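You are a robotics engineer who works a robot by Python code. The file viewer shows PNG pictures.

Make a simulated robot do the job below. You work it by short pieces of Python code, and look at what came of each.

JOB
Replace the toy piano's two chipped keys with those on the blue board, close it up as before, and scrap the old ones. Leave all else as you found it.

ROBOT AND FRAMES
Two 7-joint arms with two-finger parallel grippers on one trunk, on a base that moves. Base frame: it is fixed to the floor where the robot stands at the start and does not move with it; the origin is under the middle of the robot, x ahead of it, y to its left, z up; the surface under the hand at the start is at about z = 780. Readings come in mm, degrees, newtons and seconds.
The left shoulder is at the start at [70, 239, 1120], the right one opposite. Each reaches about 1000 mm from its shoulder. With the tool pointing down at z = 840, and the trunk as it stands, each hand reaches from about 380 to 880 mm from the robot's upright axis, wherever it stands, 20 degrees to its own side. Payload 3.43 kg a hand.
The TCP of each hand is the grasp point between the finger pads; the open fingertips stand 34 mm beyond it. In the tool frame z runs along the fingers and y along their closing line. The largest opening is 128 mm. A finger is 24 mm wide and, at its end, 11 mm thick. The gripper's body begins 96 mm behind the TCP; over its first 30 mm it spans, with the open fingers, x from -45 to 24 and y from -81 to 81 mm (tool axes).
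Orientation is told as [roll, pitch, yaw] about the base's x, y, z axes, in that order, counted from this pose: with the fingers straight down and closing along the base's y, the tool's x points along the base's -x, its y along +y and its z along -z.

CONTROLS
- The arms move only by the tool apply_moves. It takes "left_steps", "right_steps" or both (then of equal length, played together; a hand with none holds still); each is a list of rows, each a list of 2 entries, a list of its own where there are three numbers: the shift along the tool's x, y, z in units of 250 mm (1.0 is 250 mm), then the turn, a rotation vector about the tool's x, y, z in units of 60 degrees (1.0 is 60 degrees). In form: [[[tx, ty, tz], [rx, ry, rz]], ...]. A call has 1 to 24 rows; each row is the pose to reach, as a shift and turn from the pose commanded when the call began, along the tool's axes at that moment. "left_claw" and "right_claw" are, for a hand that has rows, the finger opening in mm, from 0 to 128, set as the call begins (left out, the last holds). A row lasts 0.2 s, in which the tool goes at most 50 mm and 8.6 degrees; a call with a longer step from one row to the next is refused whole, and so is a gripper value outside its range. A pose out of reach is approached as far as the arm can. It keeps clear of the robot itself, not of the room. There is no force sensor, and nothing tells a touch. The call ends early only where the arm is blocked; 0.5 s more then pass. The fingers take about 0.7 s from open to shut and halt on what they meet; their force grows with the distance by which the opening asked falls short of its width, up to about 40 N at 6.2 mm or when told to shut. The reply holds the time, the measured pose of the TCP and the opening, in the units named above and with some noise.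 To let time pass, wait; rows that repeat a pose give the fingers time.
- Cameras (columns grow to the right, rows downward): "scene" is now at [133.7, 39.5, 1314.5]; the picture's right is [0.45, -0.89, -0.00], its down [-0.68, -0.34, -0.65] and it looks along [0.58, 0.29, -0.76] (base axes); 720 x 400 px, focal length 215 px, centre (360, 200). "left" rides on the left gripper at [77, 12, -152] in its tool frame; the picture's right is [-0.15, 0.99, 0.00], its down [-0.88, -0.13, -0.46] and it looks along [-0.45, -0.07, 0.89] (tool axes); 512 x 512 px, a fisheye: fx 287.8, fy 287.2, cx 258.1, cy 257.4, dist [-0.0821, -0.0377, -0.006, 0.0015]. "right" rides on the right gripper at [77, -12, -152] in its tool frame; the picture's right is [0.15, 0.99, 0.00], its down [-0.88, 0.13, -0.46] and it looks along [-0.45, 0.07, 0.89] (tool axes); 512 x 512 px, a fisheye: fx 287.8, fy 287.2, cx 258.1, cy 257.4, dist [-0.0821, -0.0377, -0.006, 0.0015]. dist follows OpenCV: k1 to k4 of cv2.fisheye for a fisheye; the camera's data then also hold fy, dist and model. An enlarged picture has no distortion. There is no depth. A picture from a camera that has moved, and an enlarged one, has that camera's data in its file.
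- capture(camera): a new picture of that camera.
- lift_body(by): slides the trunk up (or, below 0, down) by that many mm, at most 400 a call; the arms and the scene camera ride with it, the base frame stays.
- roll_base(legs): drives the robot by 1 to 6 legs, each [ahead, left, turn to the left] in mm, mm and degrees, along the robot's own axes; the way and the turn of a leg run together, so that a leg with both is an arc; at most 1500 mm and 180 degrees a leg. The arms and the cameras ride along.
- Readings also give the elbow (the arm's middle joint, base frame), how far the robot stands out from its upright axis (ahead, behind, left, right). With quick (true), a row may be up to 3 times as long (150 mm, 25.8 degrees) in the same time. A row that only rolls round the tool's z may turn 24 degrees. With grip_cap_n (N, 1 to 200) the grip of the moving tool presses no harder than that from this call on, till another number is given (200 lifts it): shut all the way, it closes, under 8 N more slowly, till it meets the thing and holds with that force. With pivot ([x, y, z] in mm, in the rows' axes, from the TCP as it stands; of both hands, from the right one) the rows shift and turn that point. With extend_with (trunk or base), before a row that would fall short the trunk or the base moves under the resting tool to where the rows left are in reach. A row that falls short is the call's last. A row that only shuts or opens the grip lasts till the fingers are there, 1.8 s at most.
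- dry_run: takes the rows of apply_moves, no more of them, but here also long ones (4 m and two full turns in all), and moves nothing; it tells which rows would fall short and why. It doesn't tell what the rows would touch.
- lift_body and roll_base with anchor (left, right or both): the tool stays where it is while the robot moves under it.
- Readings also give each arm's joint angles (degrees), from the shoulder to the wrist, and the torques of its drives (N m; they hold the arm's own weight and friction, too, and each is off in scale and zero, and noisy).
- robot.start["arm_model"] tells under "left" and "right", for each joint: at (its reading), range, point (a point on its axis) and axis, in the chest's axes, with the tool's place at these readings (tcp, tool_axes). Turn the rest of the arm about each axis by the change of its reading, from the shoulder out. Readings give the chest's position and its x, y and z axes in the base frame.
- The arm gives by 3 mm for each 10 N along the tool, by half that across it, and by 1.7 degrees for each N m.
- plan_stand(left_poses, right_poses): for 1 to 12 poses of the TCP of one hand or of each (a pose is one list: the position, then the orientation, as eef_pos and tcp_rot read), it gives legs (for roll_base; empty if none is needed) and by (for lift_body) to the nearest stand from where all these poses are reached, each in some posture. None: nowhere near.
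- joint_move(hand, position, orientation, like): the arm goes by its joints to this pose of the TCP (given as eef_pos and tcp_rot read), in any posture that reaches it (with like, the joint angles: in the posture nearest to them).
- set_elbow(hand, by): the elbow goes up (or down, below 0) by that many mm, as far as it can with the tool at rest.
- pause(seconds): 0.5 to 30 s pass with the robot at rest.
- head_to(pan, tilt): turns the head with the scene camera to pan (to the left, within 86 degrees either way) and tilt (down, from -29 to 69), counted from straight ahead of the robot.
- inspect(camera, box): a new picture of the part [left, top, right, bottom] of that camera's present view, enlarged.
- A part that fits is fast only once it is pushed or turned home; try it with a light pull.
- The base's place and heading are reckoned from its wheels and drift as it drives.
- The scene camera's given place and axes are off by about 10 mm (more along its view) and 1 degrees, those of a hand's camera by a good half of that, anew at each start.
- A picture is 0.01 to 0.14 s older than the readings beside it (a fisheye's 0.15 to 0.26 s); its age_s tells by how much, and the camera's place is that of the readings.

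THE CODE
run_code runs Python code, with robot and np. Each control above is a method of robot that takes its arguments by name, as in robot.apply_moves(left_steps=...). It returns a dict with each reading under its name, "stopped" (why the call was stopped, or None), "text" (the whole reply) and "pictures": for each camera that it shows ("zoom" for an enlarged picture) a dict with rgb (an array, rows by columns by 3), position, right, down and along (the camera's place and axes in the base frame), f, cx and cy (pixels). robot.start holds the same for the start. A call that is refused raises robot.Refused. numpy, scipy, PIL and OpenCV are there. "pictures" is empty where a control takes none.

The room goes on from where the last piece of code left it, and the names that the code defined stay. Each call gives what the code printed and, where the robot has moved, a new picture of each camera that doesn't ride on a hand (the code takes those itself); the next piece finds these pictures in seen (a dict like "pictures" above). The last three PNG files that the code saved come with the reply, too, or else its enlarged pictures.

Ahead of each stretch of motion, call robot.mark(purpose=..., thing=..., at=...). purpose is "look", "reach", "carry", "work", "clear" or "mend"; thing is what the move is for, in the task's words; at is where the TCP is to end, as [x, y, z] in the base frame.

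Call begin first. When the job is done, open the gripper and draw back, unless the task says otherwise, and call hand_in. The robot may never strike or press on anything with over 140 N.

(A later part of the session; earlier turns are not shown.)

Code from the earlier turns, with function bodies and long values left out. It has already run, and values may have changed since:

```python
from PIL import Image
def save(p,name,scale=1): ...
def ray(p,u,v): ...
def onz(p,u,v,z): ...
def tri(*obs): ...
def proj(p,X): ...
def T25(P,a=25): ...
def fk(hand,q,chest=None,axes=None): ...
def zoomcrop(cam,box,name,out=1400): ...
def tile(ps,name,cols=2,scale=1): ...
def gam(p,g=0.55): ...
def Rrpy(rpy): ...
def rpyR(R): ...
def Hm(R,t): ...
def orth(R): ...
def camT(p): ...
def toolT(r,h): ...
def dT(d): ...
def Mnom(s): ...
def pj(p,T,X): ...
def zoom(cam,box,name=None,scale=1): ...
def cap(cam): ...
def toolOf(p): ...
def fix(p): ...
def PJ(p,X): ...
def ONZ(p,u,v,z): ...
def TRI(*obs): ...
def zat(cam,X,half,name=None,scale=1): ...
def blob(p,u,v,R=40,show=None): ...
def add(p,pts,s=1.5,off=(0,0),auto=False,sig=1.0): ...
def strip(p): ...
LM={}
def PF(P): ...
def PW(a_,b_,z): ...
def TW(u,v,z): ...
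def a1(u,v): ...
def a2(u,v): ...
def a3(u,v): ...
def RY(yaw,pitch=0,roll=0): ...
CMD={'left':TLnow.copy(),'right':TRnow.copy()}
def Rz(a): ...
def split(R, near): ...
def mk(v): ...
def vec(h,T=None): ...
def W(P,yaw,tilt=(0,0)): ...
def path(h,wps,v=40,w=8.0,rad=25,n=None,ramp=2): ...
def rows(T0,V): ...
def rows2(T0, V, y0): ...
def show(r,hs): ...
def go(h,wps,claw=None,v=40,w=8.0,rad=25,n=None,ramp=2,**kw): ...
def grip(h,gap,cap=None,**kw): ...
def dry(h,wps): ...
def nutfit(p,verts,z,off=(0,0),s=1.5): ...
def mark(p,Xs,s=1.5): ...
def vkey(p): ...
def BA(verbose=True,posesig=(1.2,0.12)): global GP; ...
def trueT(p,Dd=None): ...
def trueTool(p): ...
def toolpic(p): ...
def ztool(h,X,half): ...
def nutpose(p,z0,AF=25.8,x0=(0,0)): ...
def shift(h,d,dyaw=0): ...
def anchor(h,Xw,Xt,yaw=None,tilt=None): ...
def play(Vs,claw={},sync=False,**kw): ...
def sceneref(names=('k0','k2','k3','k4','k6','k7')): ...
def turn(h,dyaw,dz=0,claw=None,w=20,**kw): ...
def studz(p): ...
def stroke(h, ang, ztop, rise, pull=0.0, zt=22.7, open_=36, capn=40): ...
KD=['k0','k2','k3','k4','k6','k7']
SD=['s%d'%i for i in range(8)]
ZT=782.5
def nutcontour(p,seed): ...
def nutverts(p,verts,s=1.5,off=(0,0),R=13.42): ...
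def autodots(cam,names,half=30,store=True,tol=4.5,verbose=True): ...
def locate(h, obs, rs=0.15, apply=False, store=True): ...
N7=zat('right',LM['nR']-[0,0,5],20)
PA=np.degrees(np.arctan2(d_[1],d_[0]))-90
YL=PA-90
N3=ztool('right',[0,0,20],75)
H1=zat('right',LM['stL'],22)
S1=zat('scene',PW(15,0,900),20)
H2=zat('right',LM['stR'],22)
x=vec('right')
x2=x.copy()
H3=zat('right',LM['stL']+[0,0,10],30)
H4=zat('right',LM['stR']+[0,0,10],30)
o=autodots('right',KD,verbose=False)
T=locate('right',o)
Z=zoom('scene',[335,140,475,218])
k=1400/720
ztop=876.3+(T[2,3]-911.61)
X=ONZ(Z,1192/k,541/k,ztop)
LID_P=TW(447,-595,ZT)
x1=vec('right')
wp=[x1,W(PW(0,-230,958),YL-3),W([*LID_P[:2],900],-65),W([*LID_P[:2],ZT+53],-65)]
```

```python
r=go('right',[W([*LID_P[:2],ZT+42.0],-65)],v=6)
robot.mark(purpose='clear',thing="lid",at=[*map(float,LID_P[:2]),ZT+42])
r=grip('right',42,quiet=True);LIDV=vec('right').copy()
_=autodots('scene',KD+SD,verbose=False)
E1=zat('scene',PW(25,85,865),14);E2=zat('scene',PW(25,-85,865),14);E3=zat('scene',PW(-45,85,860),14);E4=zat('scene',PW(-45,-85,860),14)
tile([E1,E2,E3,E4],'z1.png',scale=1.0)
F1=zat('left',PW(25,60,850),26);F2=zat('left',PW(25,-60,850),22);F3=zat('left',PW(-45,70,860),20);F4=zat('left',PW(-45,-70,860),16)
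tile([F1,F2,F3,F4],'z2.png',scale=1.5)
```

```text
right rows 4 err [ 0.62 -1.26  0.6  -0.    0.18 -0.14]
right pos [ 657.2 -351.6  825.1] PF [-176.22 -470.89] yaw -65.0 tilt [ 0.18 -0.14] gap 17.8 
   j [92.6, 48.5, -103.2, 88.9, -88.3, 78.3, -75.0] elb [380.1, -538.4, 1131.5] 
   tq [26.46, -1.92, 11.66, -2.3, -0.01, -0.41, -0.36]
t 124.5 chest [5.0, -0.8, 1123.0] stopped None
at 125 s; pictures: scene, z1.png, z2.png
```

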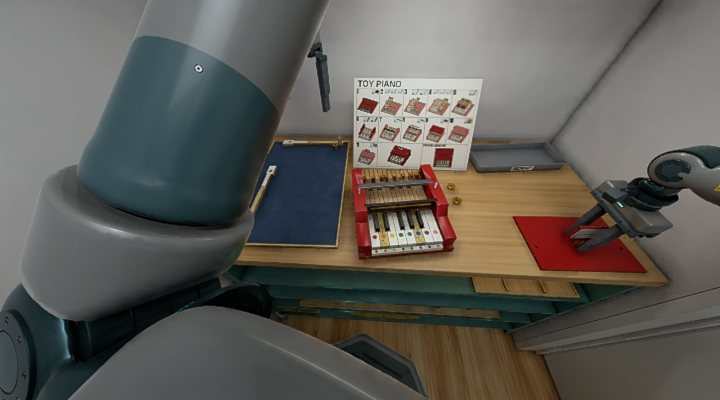

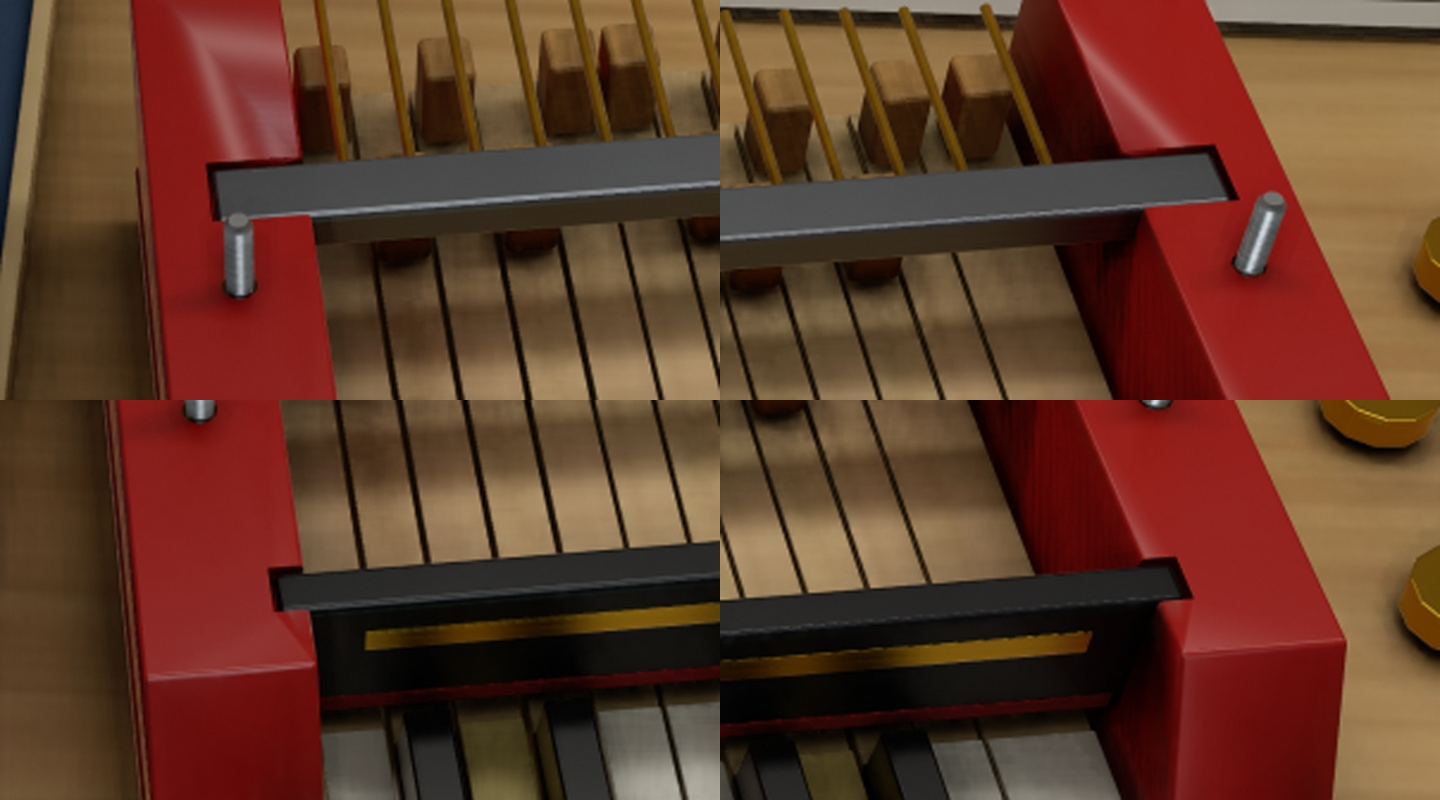

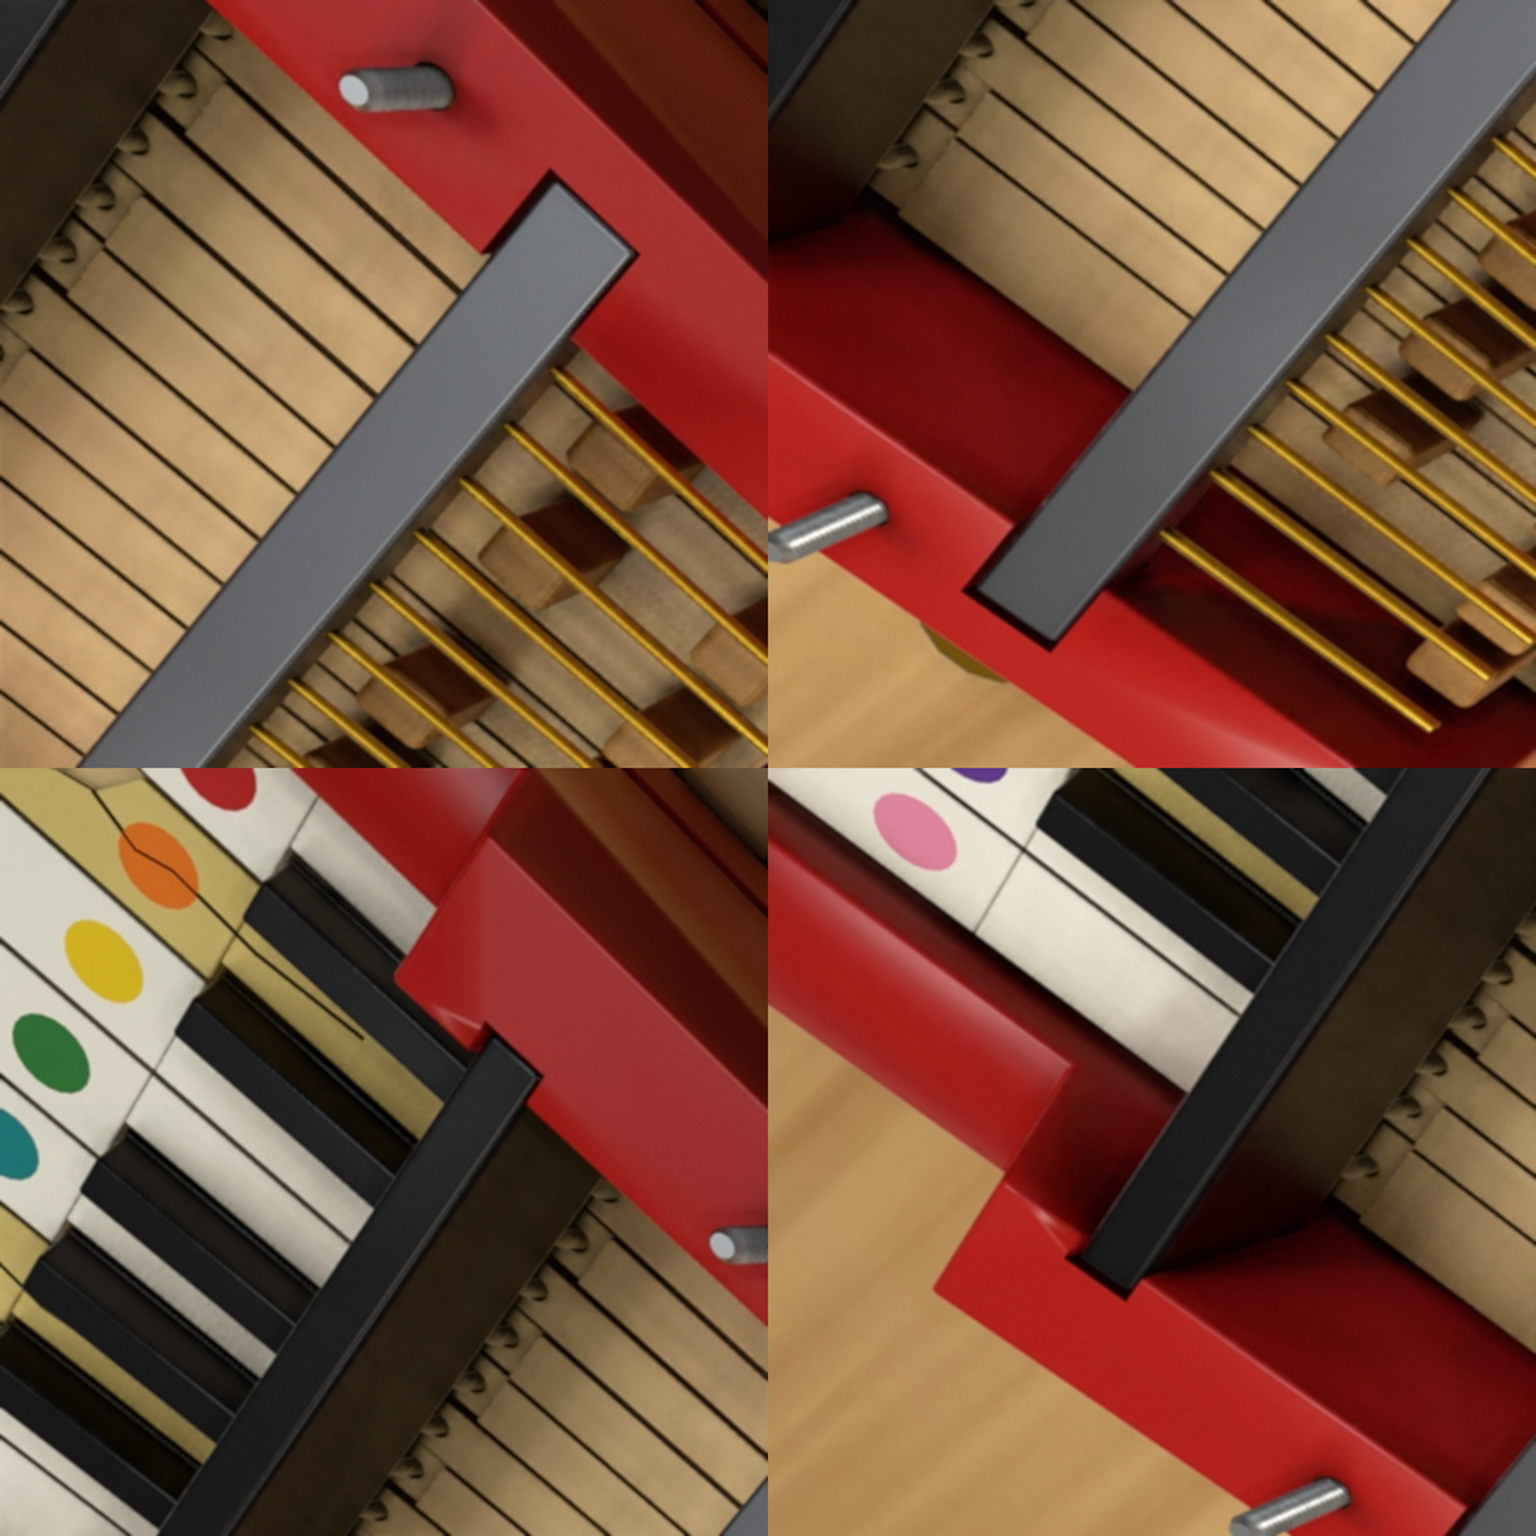

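```python
_=autodots('left',KD+['od','bd'],half=10,verbose=True)
add(E1,dict(stL=(238,220)),1);add(E2,dict(stR=(1272,199)),1,(720,0));add(F1,dict(stL=(352,90)))
# notch corners on the cheeks' top
add(E1,dict(cLb=(206,163),cLbi=(301,158),cLfi=(311,217)),1);add(F1,dict(cLb=(640,254),cLf=(550,170),cLbi=(572,340),cLfi=(483,253)))
add(E2,dict(cRb=(1216,145),cRf=(1239,200),cRfi=(1145,209)),1,(720,0));add(F2,dict(cRb=(1051,652),cRf=(962,591),cRfi=(1013,525)),1.5,(768,0))
add(E3,dict(sLb=(268,568),sLf=(274,612),chL=(148,676)),1,(0,400));add(F3,dict(sLb=(544,1077),sLf=(486,1022),chL=(492,838)),1.5,(0,768))
add(E4,dict(sRb=(1176,557),sRf=(1192,599),chR=(1345,640)),1,(720,400));add(F4,dict(sRb=(1127,1301),sRf=(1064,1258),chR=(934,1291)),1.5,(768,768))
BA()
PO=(LM['stL']+LM['stR'])/2;d_=LM['k0']-LM['k7'];PA=np.degrees(np.arctan2(d_[1],d_[0]))-90;print(PO,PA)
for n in ('stL','stR','cLb','cLbi','cLfi','cRb','cRf','cRfi','sLb','sLf','sRb','sRf','chL','chR','k0','k7'): print(n,PF(LM[n]))
def pt(*o):
    X,e=TRI(*o);return PF(X),e
print('bar BL',pt((E1,216,171),(F1,630/1.5,254/1.5)),'bar BR',pt((E2,1208-720,153),(F2,(1054-768)/1.5,640/1.5)),'bar FR',pt((E2,1226-720,197),(F2,(978-768)/1.5,590/1.5)))
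print('tine tip',pt((E2,986-720,8),(F2,(1434-768)/1.5,727/1.5)))
def ona(p,u,v,a):
    o,d=ray(fix(p),u,v);n=np.array([np.cos(np.radians(PA)),np.sin(np.radians(PA)),0]);return PF(o+d*(a-(o-PO)@n)/(d@n))
def onb(p,u,v,b):
    o,d=ray(fix(p),u,v);n=np.array([-np.sin(np.radians(PA)),np.cos(np.radians(PA)),0]);return PF(o+d*(b-(o-PO)@n)/(d@n))
print('nb BL',pt((E3,280,576-400),(F3,536/1.5,(1079-768)/1.5)),'nb BR',pt((E4,1168-720,567-400),(F4,(1130-768)/1.5,(1292-768)/1.5)))
```

```text
k0 1.06; k2 1.05; k3 1.06; k4 1.06; k6 1.06; k7 1.08; od 1.06; bd 1.07; 
left [-3.56  6.31 -2.8  -0.94  0.52 -0.26] +- [0.23 0.39 0.84 0.11 0.07 0.07]
right [ 1.19  1.5   8.38 -0.02 -0.22  0.  ] +- [0.25 0.35 0.8  0.1  0.07 0.07]
scene [ -2.21  -2.51 -11.03  -0.    -0.57   0.45] +- [1.28 1.61 1.15 0.14 0.11 0.1 ]
grip [  11.74   65.25   23.59   29.31   53.41 -106.03] fr [ 0.1  0.1  0.5 -0.6 -0.2 -0.8  0.4  1.3  0.3 -0.3 -0.4 -0.6 -0.2 -0.1
 -0.3  0.4 -0.1  0.8  0.   0.2 -0.1  0.1  0.1  0.5  0.1 -0.1 -0.3 -0.6
  0.1 -0.2 -0.3 -0.1 -0.4  0.1  0.2  0.4 -0.2 -0.7 -0.7  0.1  0. ]
rms 0.3559039319523089
   left [ 514.6  463.1 1225. ] [-0.7  -1.22 -1.33  0.04 -0.08 -0.  ]
   left [ 514.7  463.1 1225.7] [ 0.42  0.27  0.37 -0.02 -0.    0.08]
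   left [ 516.1  463.6 1223.8] [ 0.49 -0.07 -1.24 -0.    0.08 -0.08]
   right [ 439.4  -85.6 1286.2] [ 0.74  1.56 -0.13  0.02 -0.02  0.03]
   right [ 515.7  209.5 1087. ] [-2.47  2.1   0.18  0.08 -0.03 -0.05]
   right [ 515.7  210.2 1089.4] [ 0.47  1.62  0.12 -0.03  0.   -0.04]
   right [ 517.3  211.7 1063. ] [ 0.53  0.68 -0.93  0.01  0.03 -0.01]
   right [ 570.6  -19.9 1074.8] [ 2.06  1.42  1.46  0.05  0.02 -0.02]
   right [ 668.6  -10.6 1120.3] [ 0.89  1.36  1.9  -0.01  0.01  0.01]
   scene [ 133.5   38.5 1318.2] [ 0.06 -0.    0.05 -0.   -0.01 -0.  ]
   scene [ 133.5   39.6 1314.2] [-0.    0.01  0.12 -0.01 -0.01  0.03]
   scene [ 133.7   41.  1315.2] [ 0.08  0.03  0.24  0.   -0.   -0.02]
   scene [ 133.9   40.3 1317.1] [-0.17 -0.19 -0.01 -0.01  0.02  0.02]
   scene [ 134.    40.  1316.8] [ 0.    0.12 -0.55  0.01 -0.01 -0.02]
[555.48 140.55 887.45] 32.12052615787603
stL [  0.06 112.23 887.67]
stR [  -0.06 -112.23  887.23]
cLb [ 35.44 116.31 868.3 ]
cLbi [ 35.67  96.15 867.52]
cLfi [ 18.57  96.07 867.2 ]
cRb [  35.42 -116.76  867.43]
cRf [  18.7  -116.41  867.67]
cRfi [ 18.34 -96.25 867.53]
sLb [-42.44 102.74 868.41]
sLf [-53.28 102.72 868.27]
sRb [ -42.47 -103.06  867.71]
sRf [ -53.4  -102.68  867.99]
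chL [-66.02 128.07 867.98]
chR [ -66.38 -128.36  867.82]
k0 [-126.96   82.26  827.67]
k7 [-126.96  -82.24  827.35]
bar BL (array([ 34.05, 114.41, 867.07]), [0.1, 0.1]) bar BR (array([  34.22, -114.88,  866.42]), [0.1, 0.1]) bar FR (array([  20.35, -114.33,  867.22]), [0.1, 0.1])
tine tip (array([ 89.68, -82.35, 861.67]), [0.1, 0.1])
nb BL (array([-43.77, 100.62, 867.24]), [0.0, 0.0]) nb BR (array([ -43.52, -101.7 ,  866.42]), [0.3, 0.3])
at 125 s; pictures: 491_zoom.png, 493_zoom.png, 495_zoom.png
```

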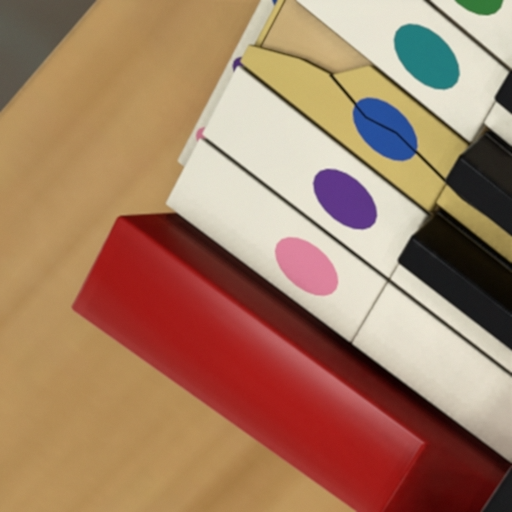

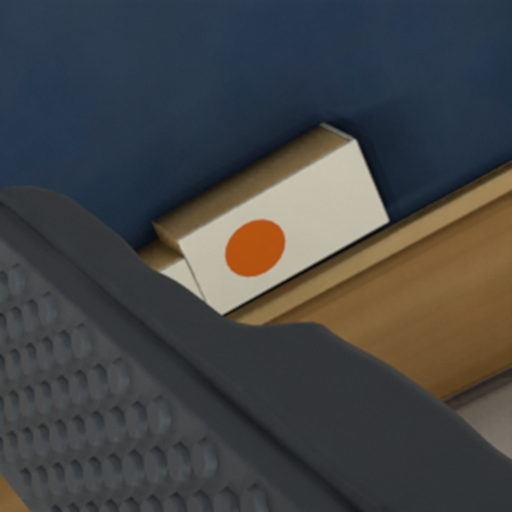

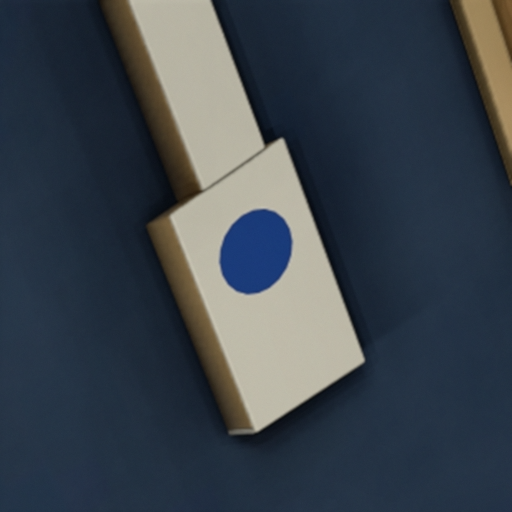

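```python
YL=PA-90
robot.mark(purpose='reach',thing="tine comb",at=[*map(float,PW(27,0,0)[:2]),897])
wp=[W(TW(447,-585,860),-65),W(TW(455,-480,935),-63),W(PW(10,-130,955),YL),W(PW(27,0,945),YL),W(PW(27,0,912),YL)]
r=go('right',wp,v=42,rad=25,ramp=3)
PL=['stL','cLb','cLbi','sLb','sLf','chL']
o=autodots('right',KD,verbose=False);T=locate('right',o)
J1=zat('right',PW(27,105,867),30);J2=zat('right',PW(-48,100,867),30);J3=ztool('right',[0,0,45],60);J4=zat('right',PW(70,50,845),55)
tile([mark(J1,[LM[n] for n in PL]),mark(J2,[LM[n] for n in PL]),mark(J3,[PW(20,0,867),PW(34,0,867)]),mark(J4,[])],'z1.png');save(cap('right'),'z2.png',2)
```

```text
right rows 18 err [-0.94 -1.21  0.4  -0.02  0.16 -0.25]
right pos [577.4 153.7 912.4] PF [25.56 -0.52] yaw -57.9 tilt [ 0.16 -0.25] gap 41.9 
   j [99.0, -4.4, -98.0, 78.4, -79.8, 83.1, -40.6] elb [489.5, -175.0, 1182.3] 
   tq [27.45, 1.39, 10.47, -3.02, 0.04, -0.38, -0.43]
t 130.0 chest [6.2, 0.6, 1121.9] stopped None
located [ 25.47   0.67 912.55] [-57.88   0.24  -0.16] minus cmd (piano axes) [-1.53  0.67  0.55] [-0.    0.24 -0.16] res 0.08
at 130 s; pictures: scene, z1.png, z2.png
```

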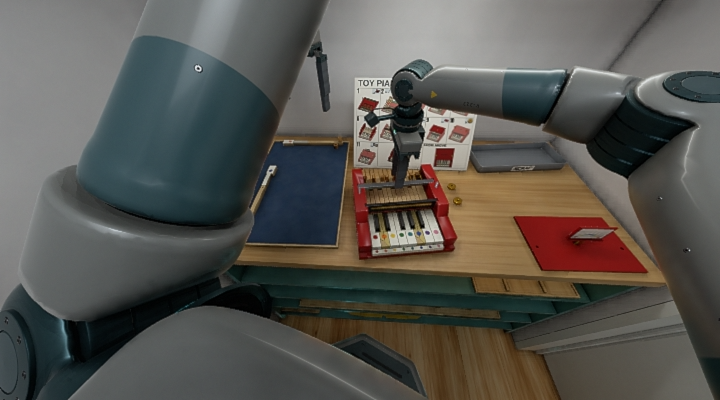

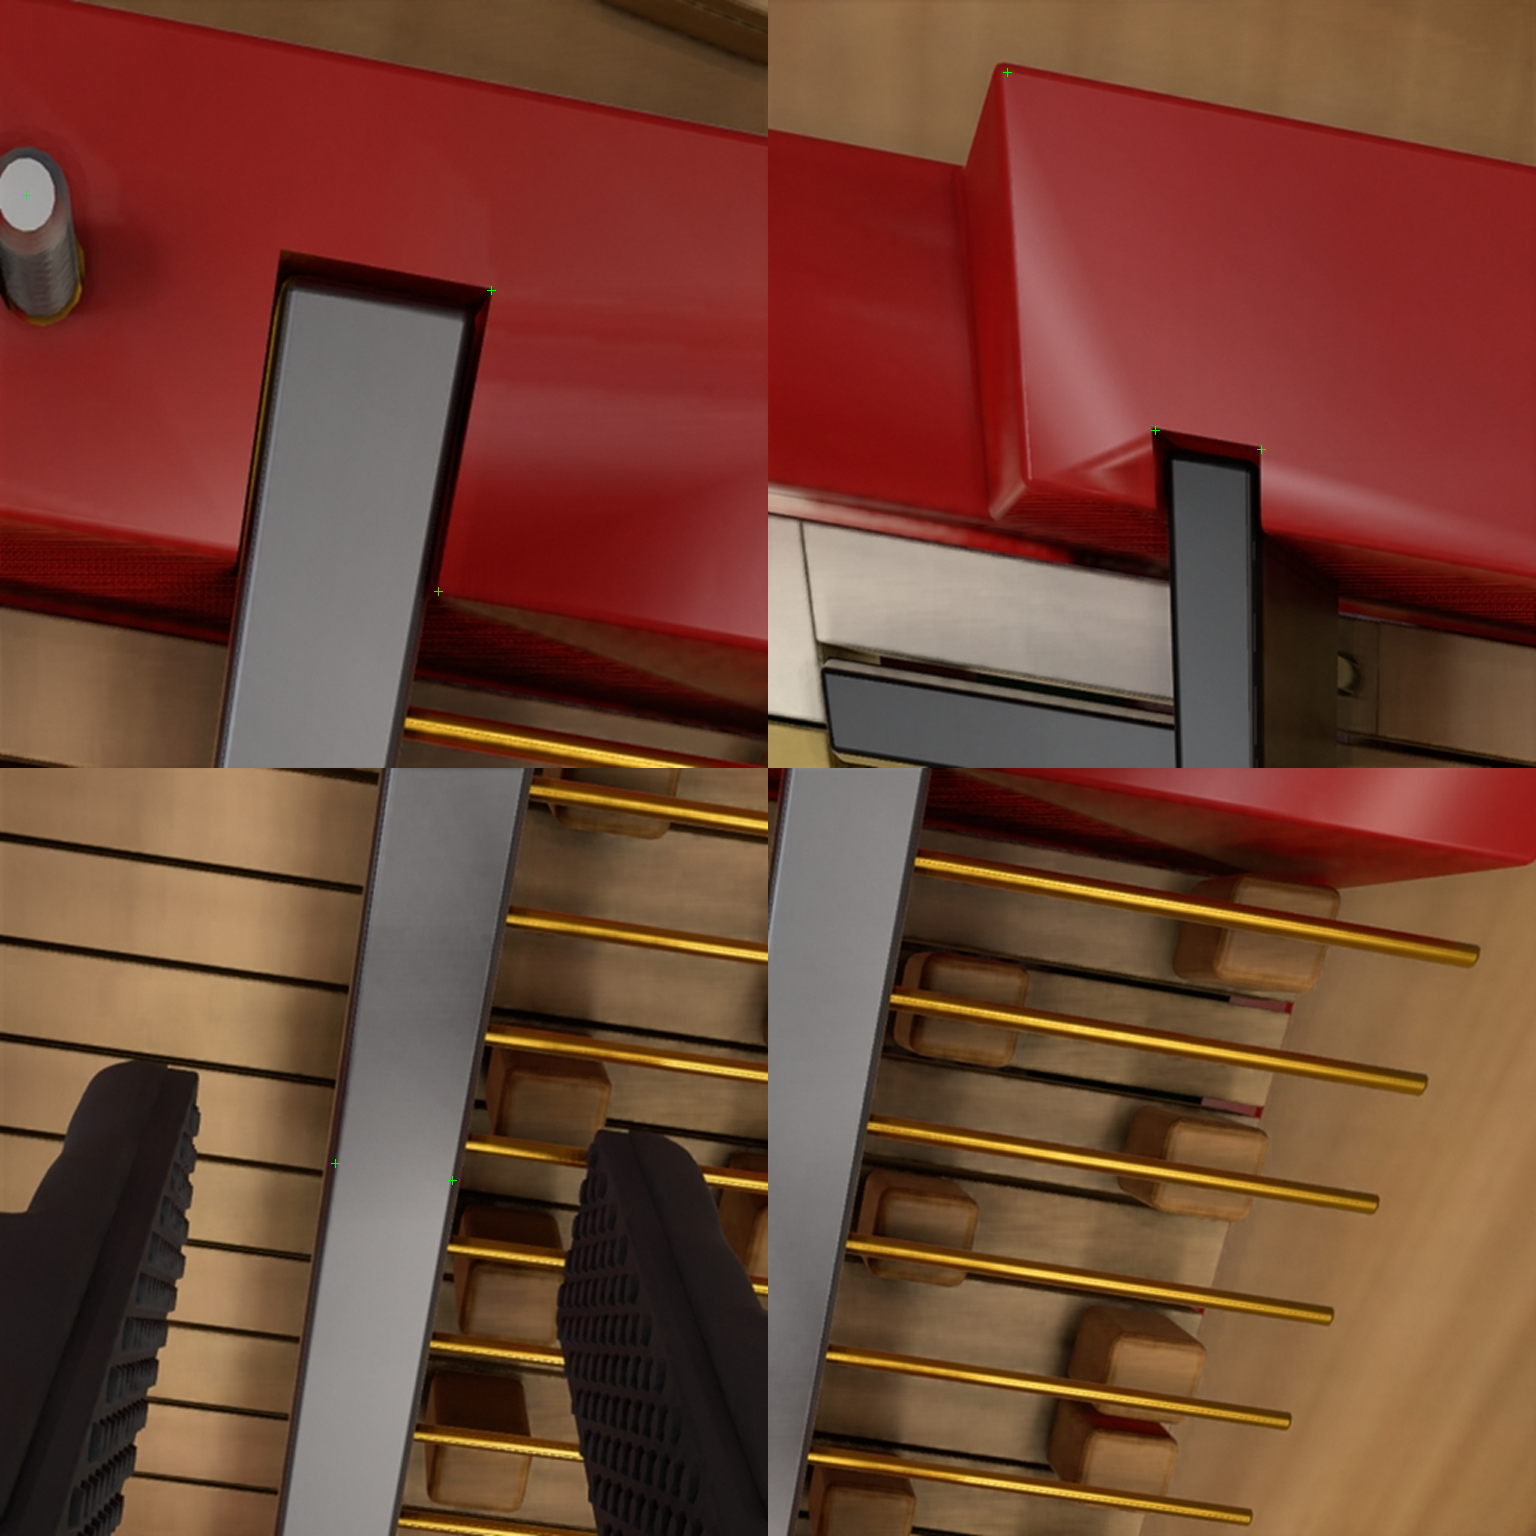

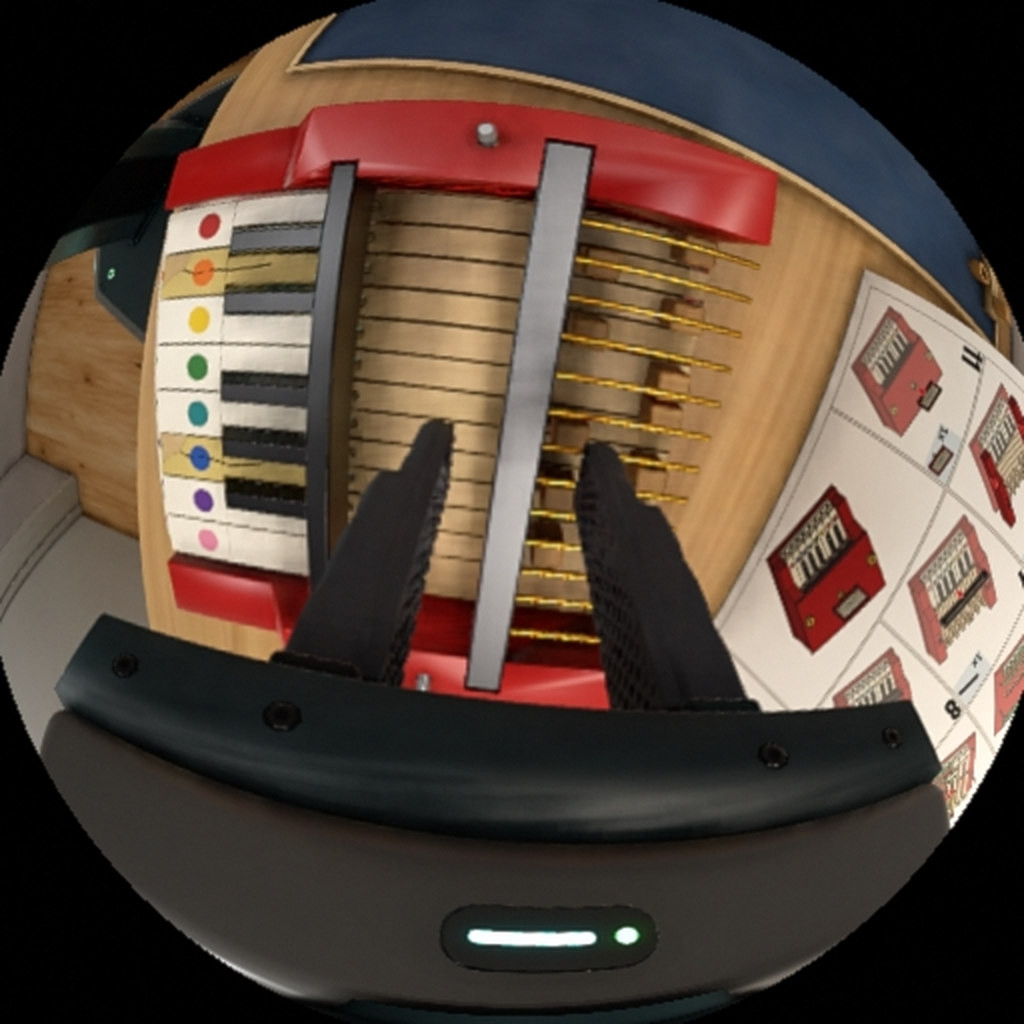

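```python
add(J1,dict(stL=(27,194),cLb=(492,290),cLf=(281,250)));add(J2,dict(sLf=(1155,429),sLb=(1261,449)),1.5,(768,0))
CMD['right'][:3,3]=T[:3,3]
r=go('right',[W(PW(27.1,1,897.7),YL)],claw=26,v=6)
o=autodots('right',KD,verbose=False);T=locate('right',o)
J3=ztool('right',[0,0,34],43);save(J3,'z1.png',1.5)
```

```text
right rows 5 err [ 1.1   0.59  1.5  -0.02  0.05 -0.08]
right pos [579.  156.4 899.2] PF [28.35  0.91] yaw -57.9 tilt [ 0.05 -0.08] gap 25.7 
   j [97.8, -4.7, -98.8, 77.7, -80.6, 82.4, -40.9] elb [494.0, -175.0, 1174.8] 
   tq [27.47, 0.18, 10.07, -3.45, -0.02, -0.48, -0.4]
t 131.3 chest [6.3, 0.8, 1121.9] stopped None
located [ 26.99  -0.91 899.21] [-57.86   0.1   -0.1 ] minus cmd (piano axes) [-0.11 -1.91  1.51] [ 0.01  0.1  -0.1 ] res 0.08
at 131 s; pictures: scene, z1.png
```

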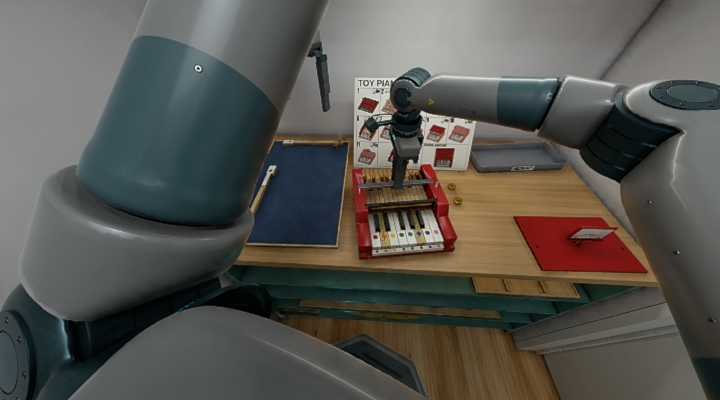

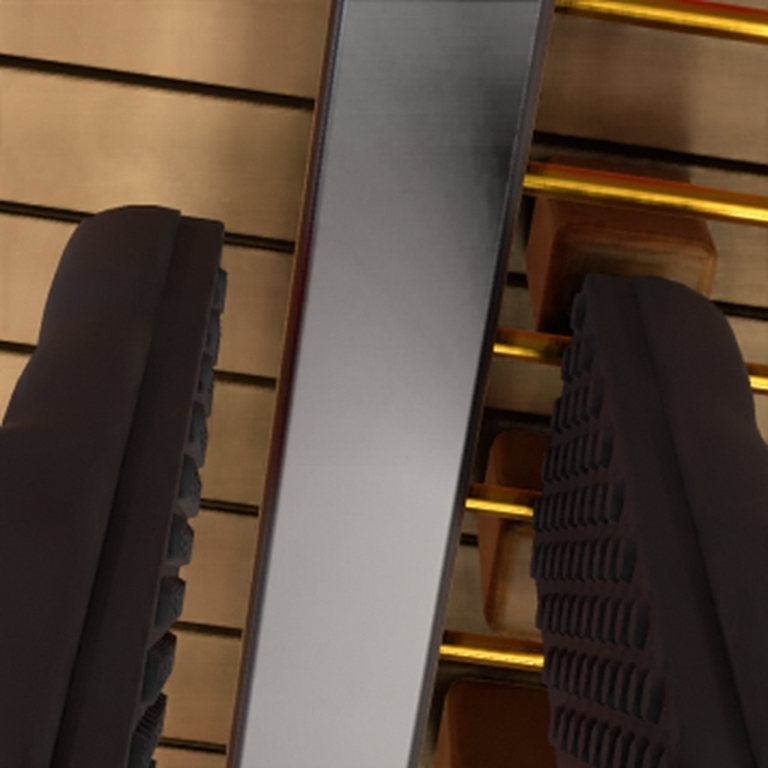

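```python
J5=zat('right',PW(70,50,845),55)
tips=[ONZ(J4,(u-768)/1.5,(v-768)/1.5,861.7) for u,v in ((1476,957),(1425,1085),(1377,1205),(1332,1317))];print([PF(t) for t in tips])
Image.fromarray(mark(J5,tips)).save('z1.png')
E2b=zat('scene',PW(70,0,865),14);Image.fromarray(mark(E2b,tips+[PW(89.68,-82.35,861.67)],2)).save('z2.png')
```

```text
[array([102.62,  86.88, 861.7 ]), array([101.65,  72.76, 861.7 ]), array([100.66,  58.56, 861.7 ]), array([ 99.64,  44.38, 861.7 ])]
at 131 s; pictures: z1.png, z2.png
```

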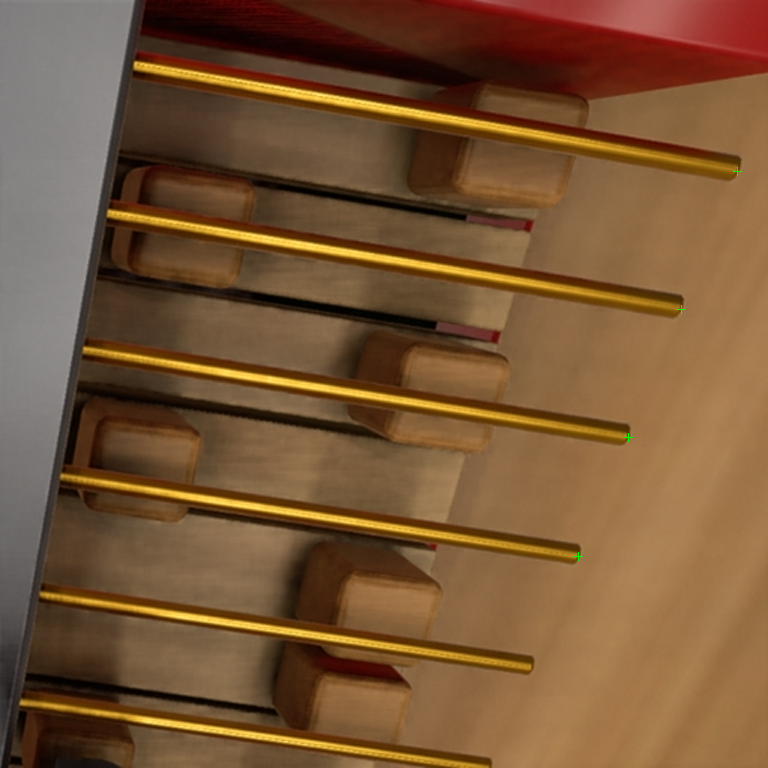

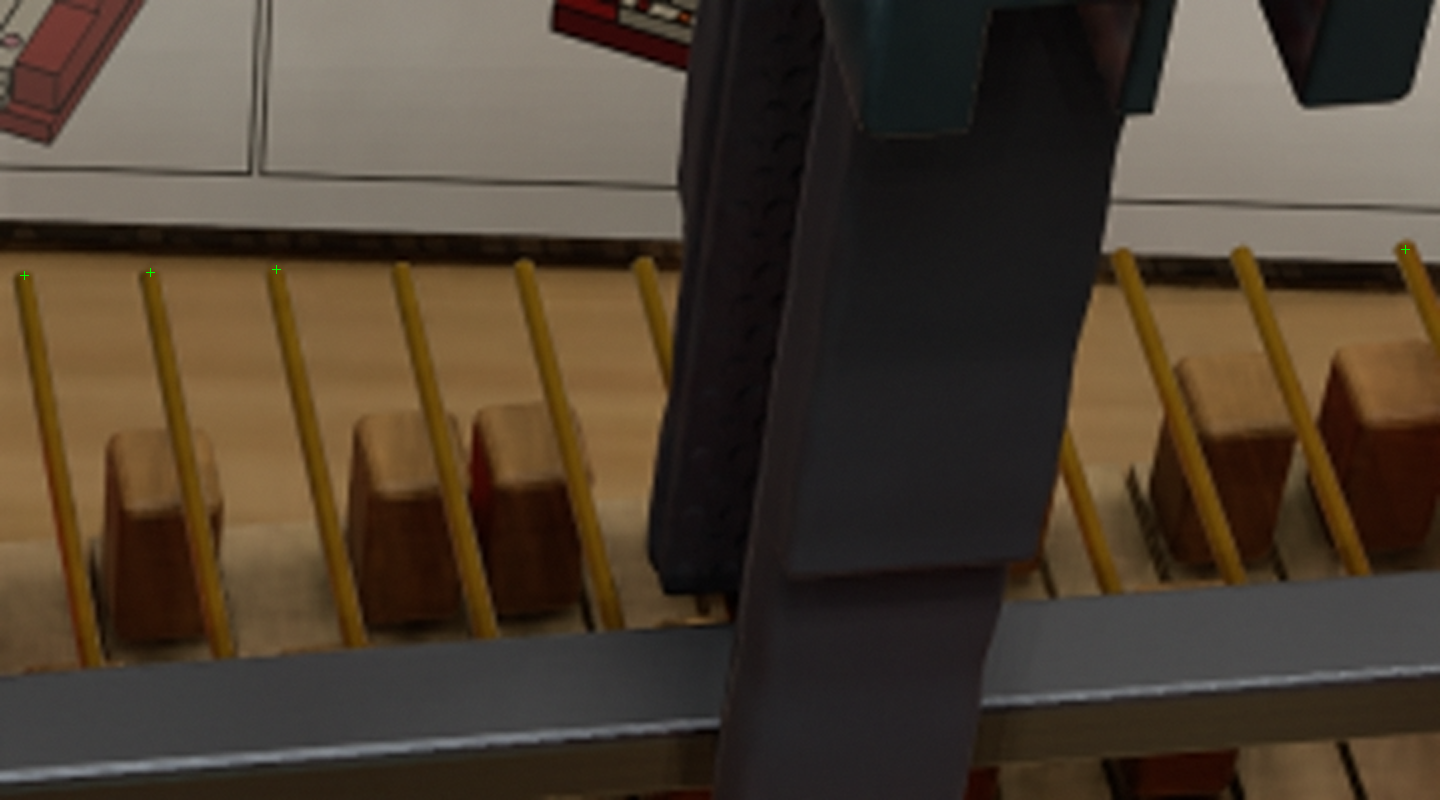

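```python
CMD['right'][:3,3]=T[:3,3]
r=go('right',[W(PW(27.1,0,897.6),YL)],v=6,quiet=True)
o=autodots('right',KD,verbose=False);T=locate('right',o)
if 896.9<T[2,3]<898.2:
    r=grip('right',0,40)
    o=autodots('right',KD,verbose=False);T=locate('right',o)
J3=ztool('right',[0,0,34],43);J5=zat('right',PW(70,50,845),55);J1=zat('right',PW(27,105,867),30)
tile([mark(J3,[]),mark(J5,tips),mark(J1,[LM['cLb']])],'z1.png')
```

```text
located [ 27.34  -0.59 897.43] [-57.81   0.06  -0.19] minus cmd (piano axes) [ 0.24 -0.59 -0.17] [ 0.07  0.06 -0.19] res 0.06
right rows 1 err [ 0.37  1.64 -2.   -0.02  0.05 -0.08]
right pos [578.8 156.6 895.6] PF [28.28  1.19] yaw -57.9 tilt [ 0.05 -0.08] gap 15.6 
   j [97.7, -4.8, -98.8, 77.7, -80.7, 82.4, -40.9] elb [491.0, -170.1, 1177.0] 
   tq [26.65, -0.19, 9.8, -3.12, 0.09, -0.52, -0.41]
t 132.3 chest [6.0, 0.5, 1122.0] stopped None
located [ 27.17  -0.26 896.83] [-57.83   0.06  -0.17] minus cmd (piano axes) [ 0.07 -0.26 -0.77] [ 0.05  0.06 -0.17] res 0.07
at 132 s; pictures: scene, z1.png
```

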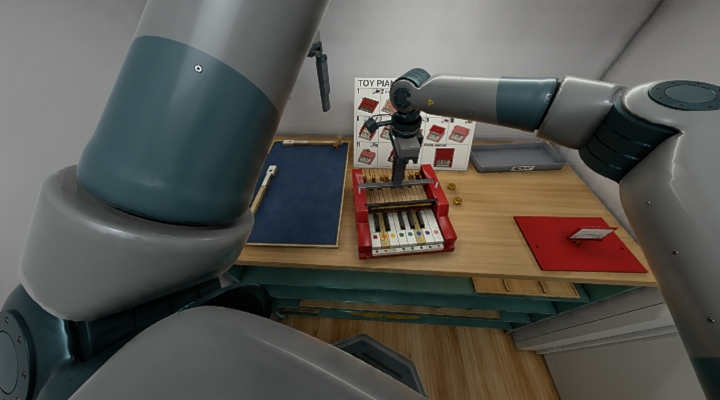

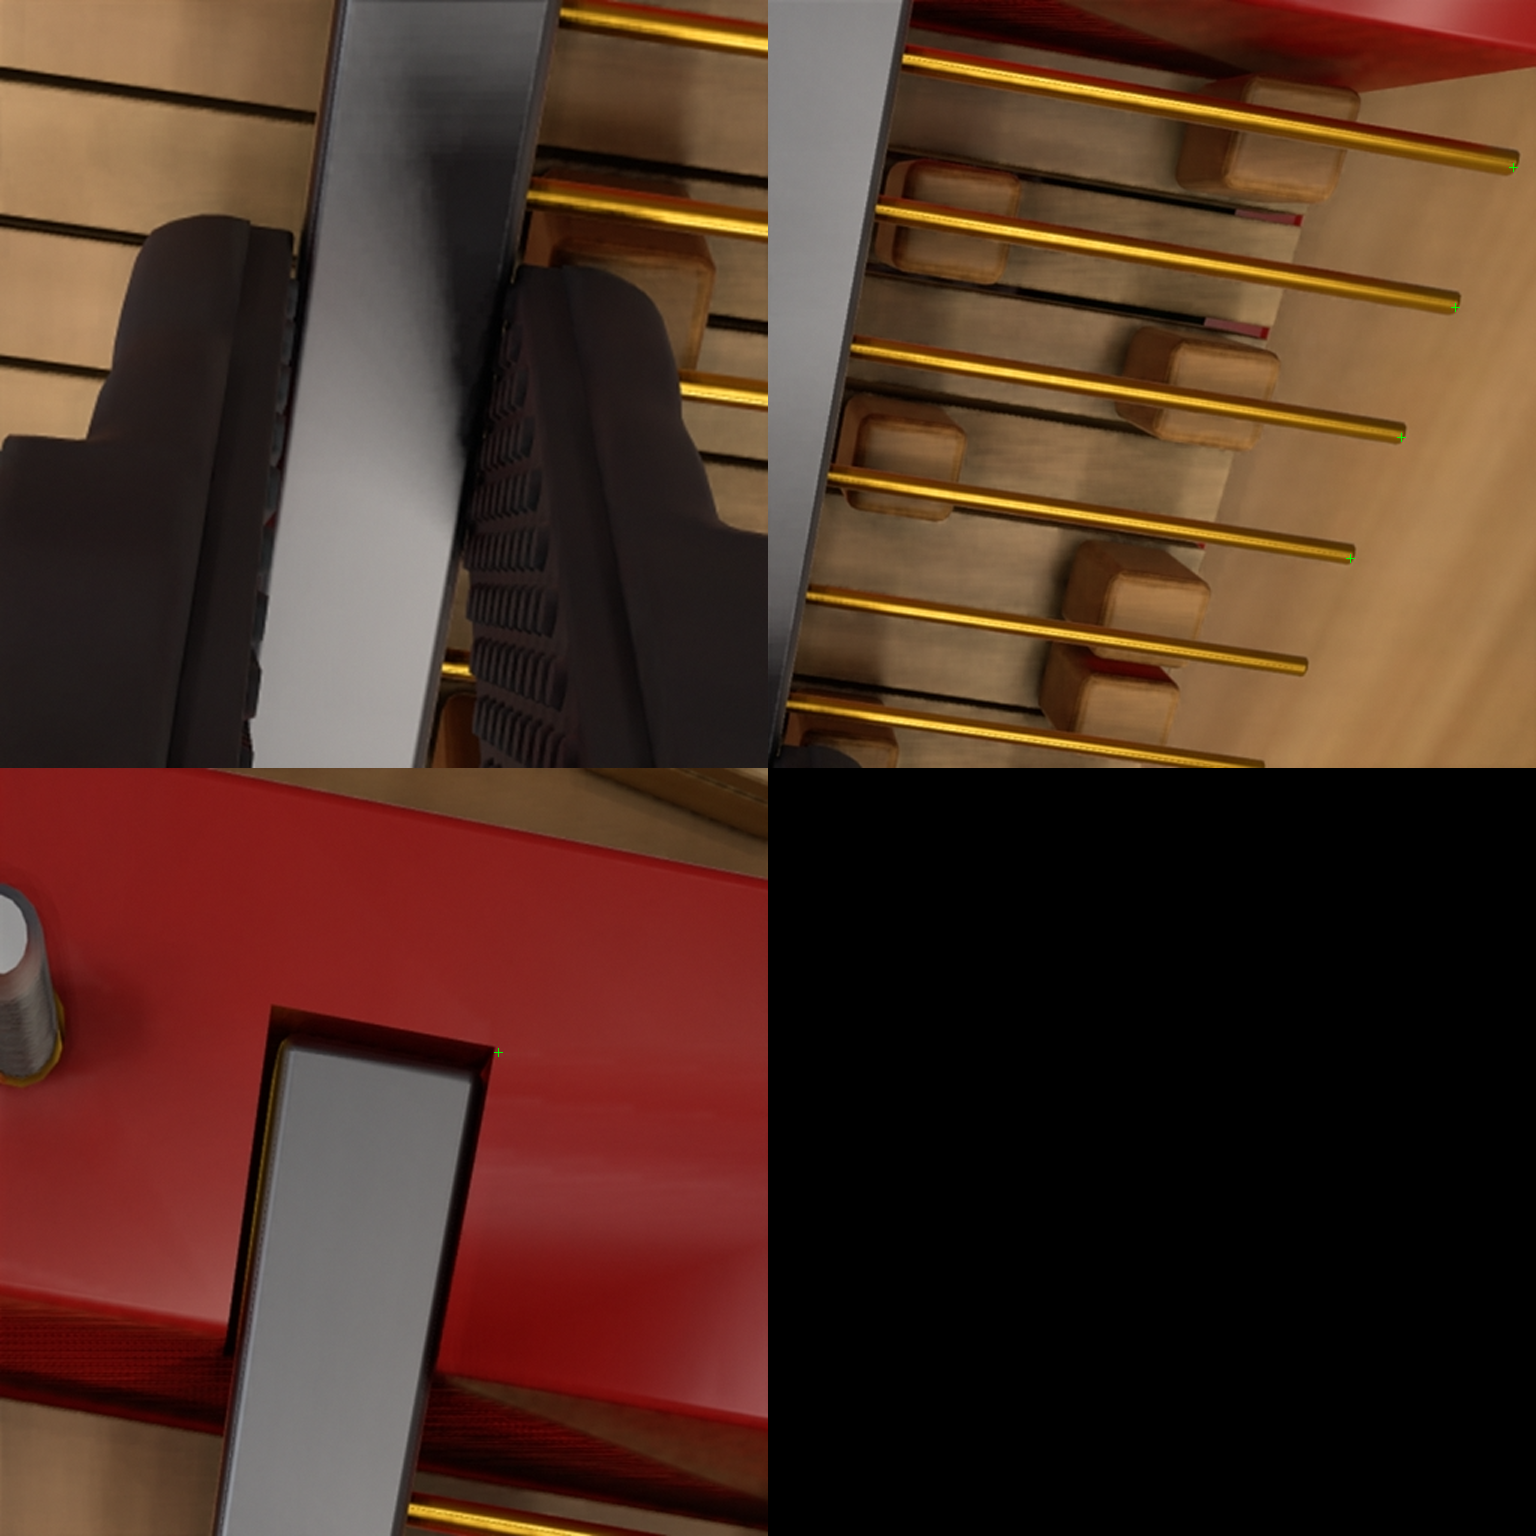

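```python
COMBT=T.copy();CMD['right'][:3,3]=T[:3,3]
CB_P=TW(632,-500,ZT)
robot.mark(purpose='carry',thing="tine comb to the table",at=[*map(float,CB_P[:2]),ZT+41])
x=vec('right');x[2]+=22
r=go('right',[x],v=7)
o=autodots('right',KD,verbose=False);T=locate('right',o)
dT_=T@np.linalg.inv(COMBT);mv=lambda X:(dT_@np.append(X,1))[:3]
J5=zat('right',mv(PW(70,50,845)),55);J3=ztool('right',[0,0,34],43)
tile([mark(J3,[]),mark(J5,[mv(t) for t in tips])],'z1.png')
Z=zoom('scene',[345,150,465,217]);Image.fromarray(mark(Z,[mv(t) for t in tips]+[mv(PW(89.68,-82.35,861.67)),mv(PW(20,114.5,867)),mv(PW(20,-114.5,867)),mv(PW(19.3,114.5,857)),mv(PW(19.3,-114.5,857))],2)).save('z2.png')
```

```text
right rows 5 err [-0.33  1.23 -2.23 -0.02 -0.03 -0.14]
right pos [578.3 156.  916.6] PF [27.54  0.95] yaw -57.9 tilt [-0.03 -0.14] gap 15.6 
   j [99.2, -4.8, -97.7, 77.6, -79.5, 83.8, -41.0] elb [489.5, -171.0, 1186.3] 
   tq [29.49, 0.8, 11.58, -4.15, 0.18, -0.28, -0.39]
t 133.6 chest [6.4, 0.8, 1121.9] stopped None
located [ 27.09   0.45 914.15] [-57.86   0.06  -0.07] minus cmd (piano axes) [-0.07  0.72 -4.68] [ 0.02  0.06 -0.07] res 0.05
at 134 s; pictures: scene, z1.png, z2.png
```

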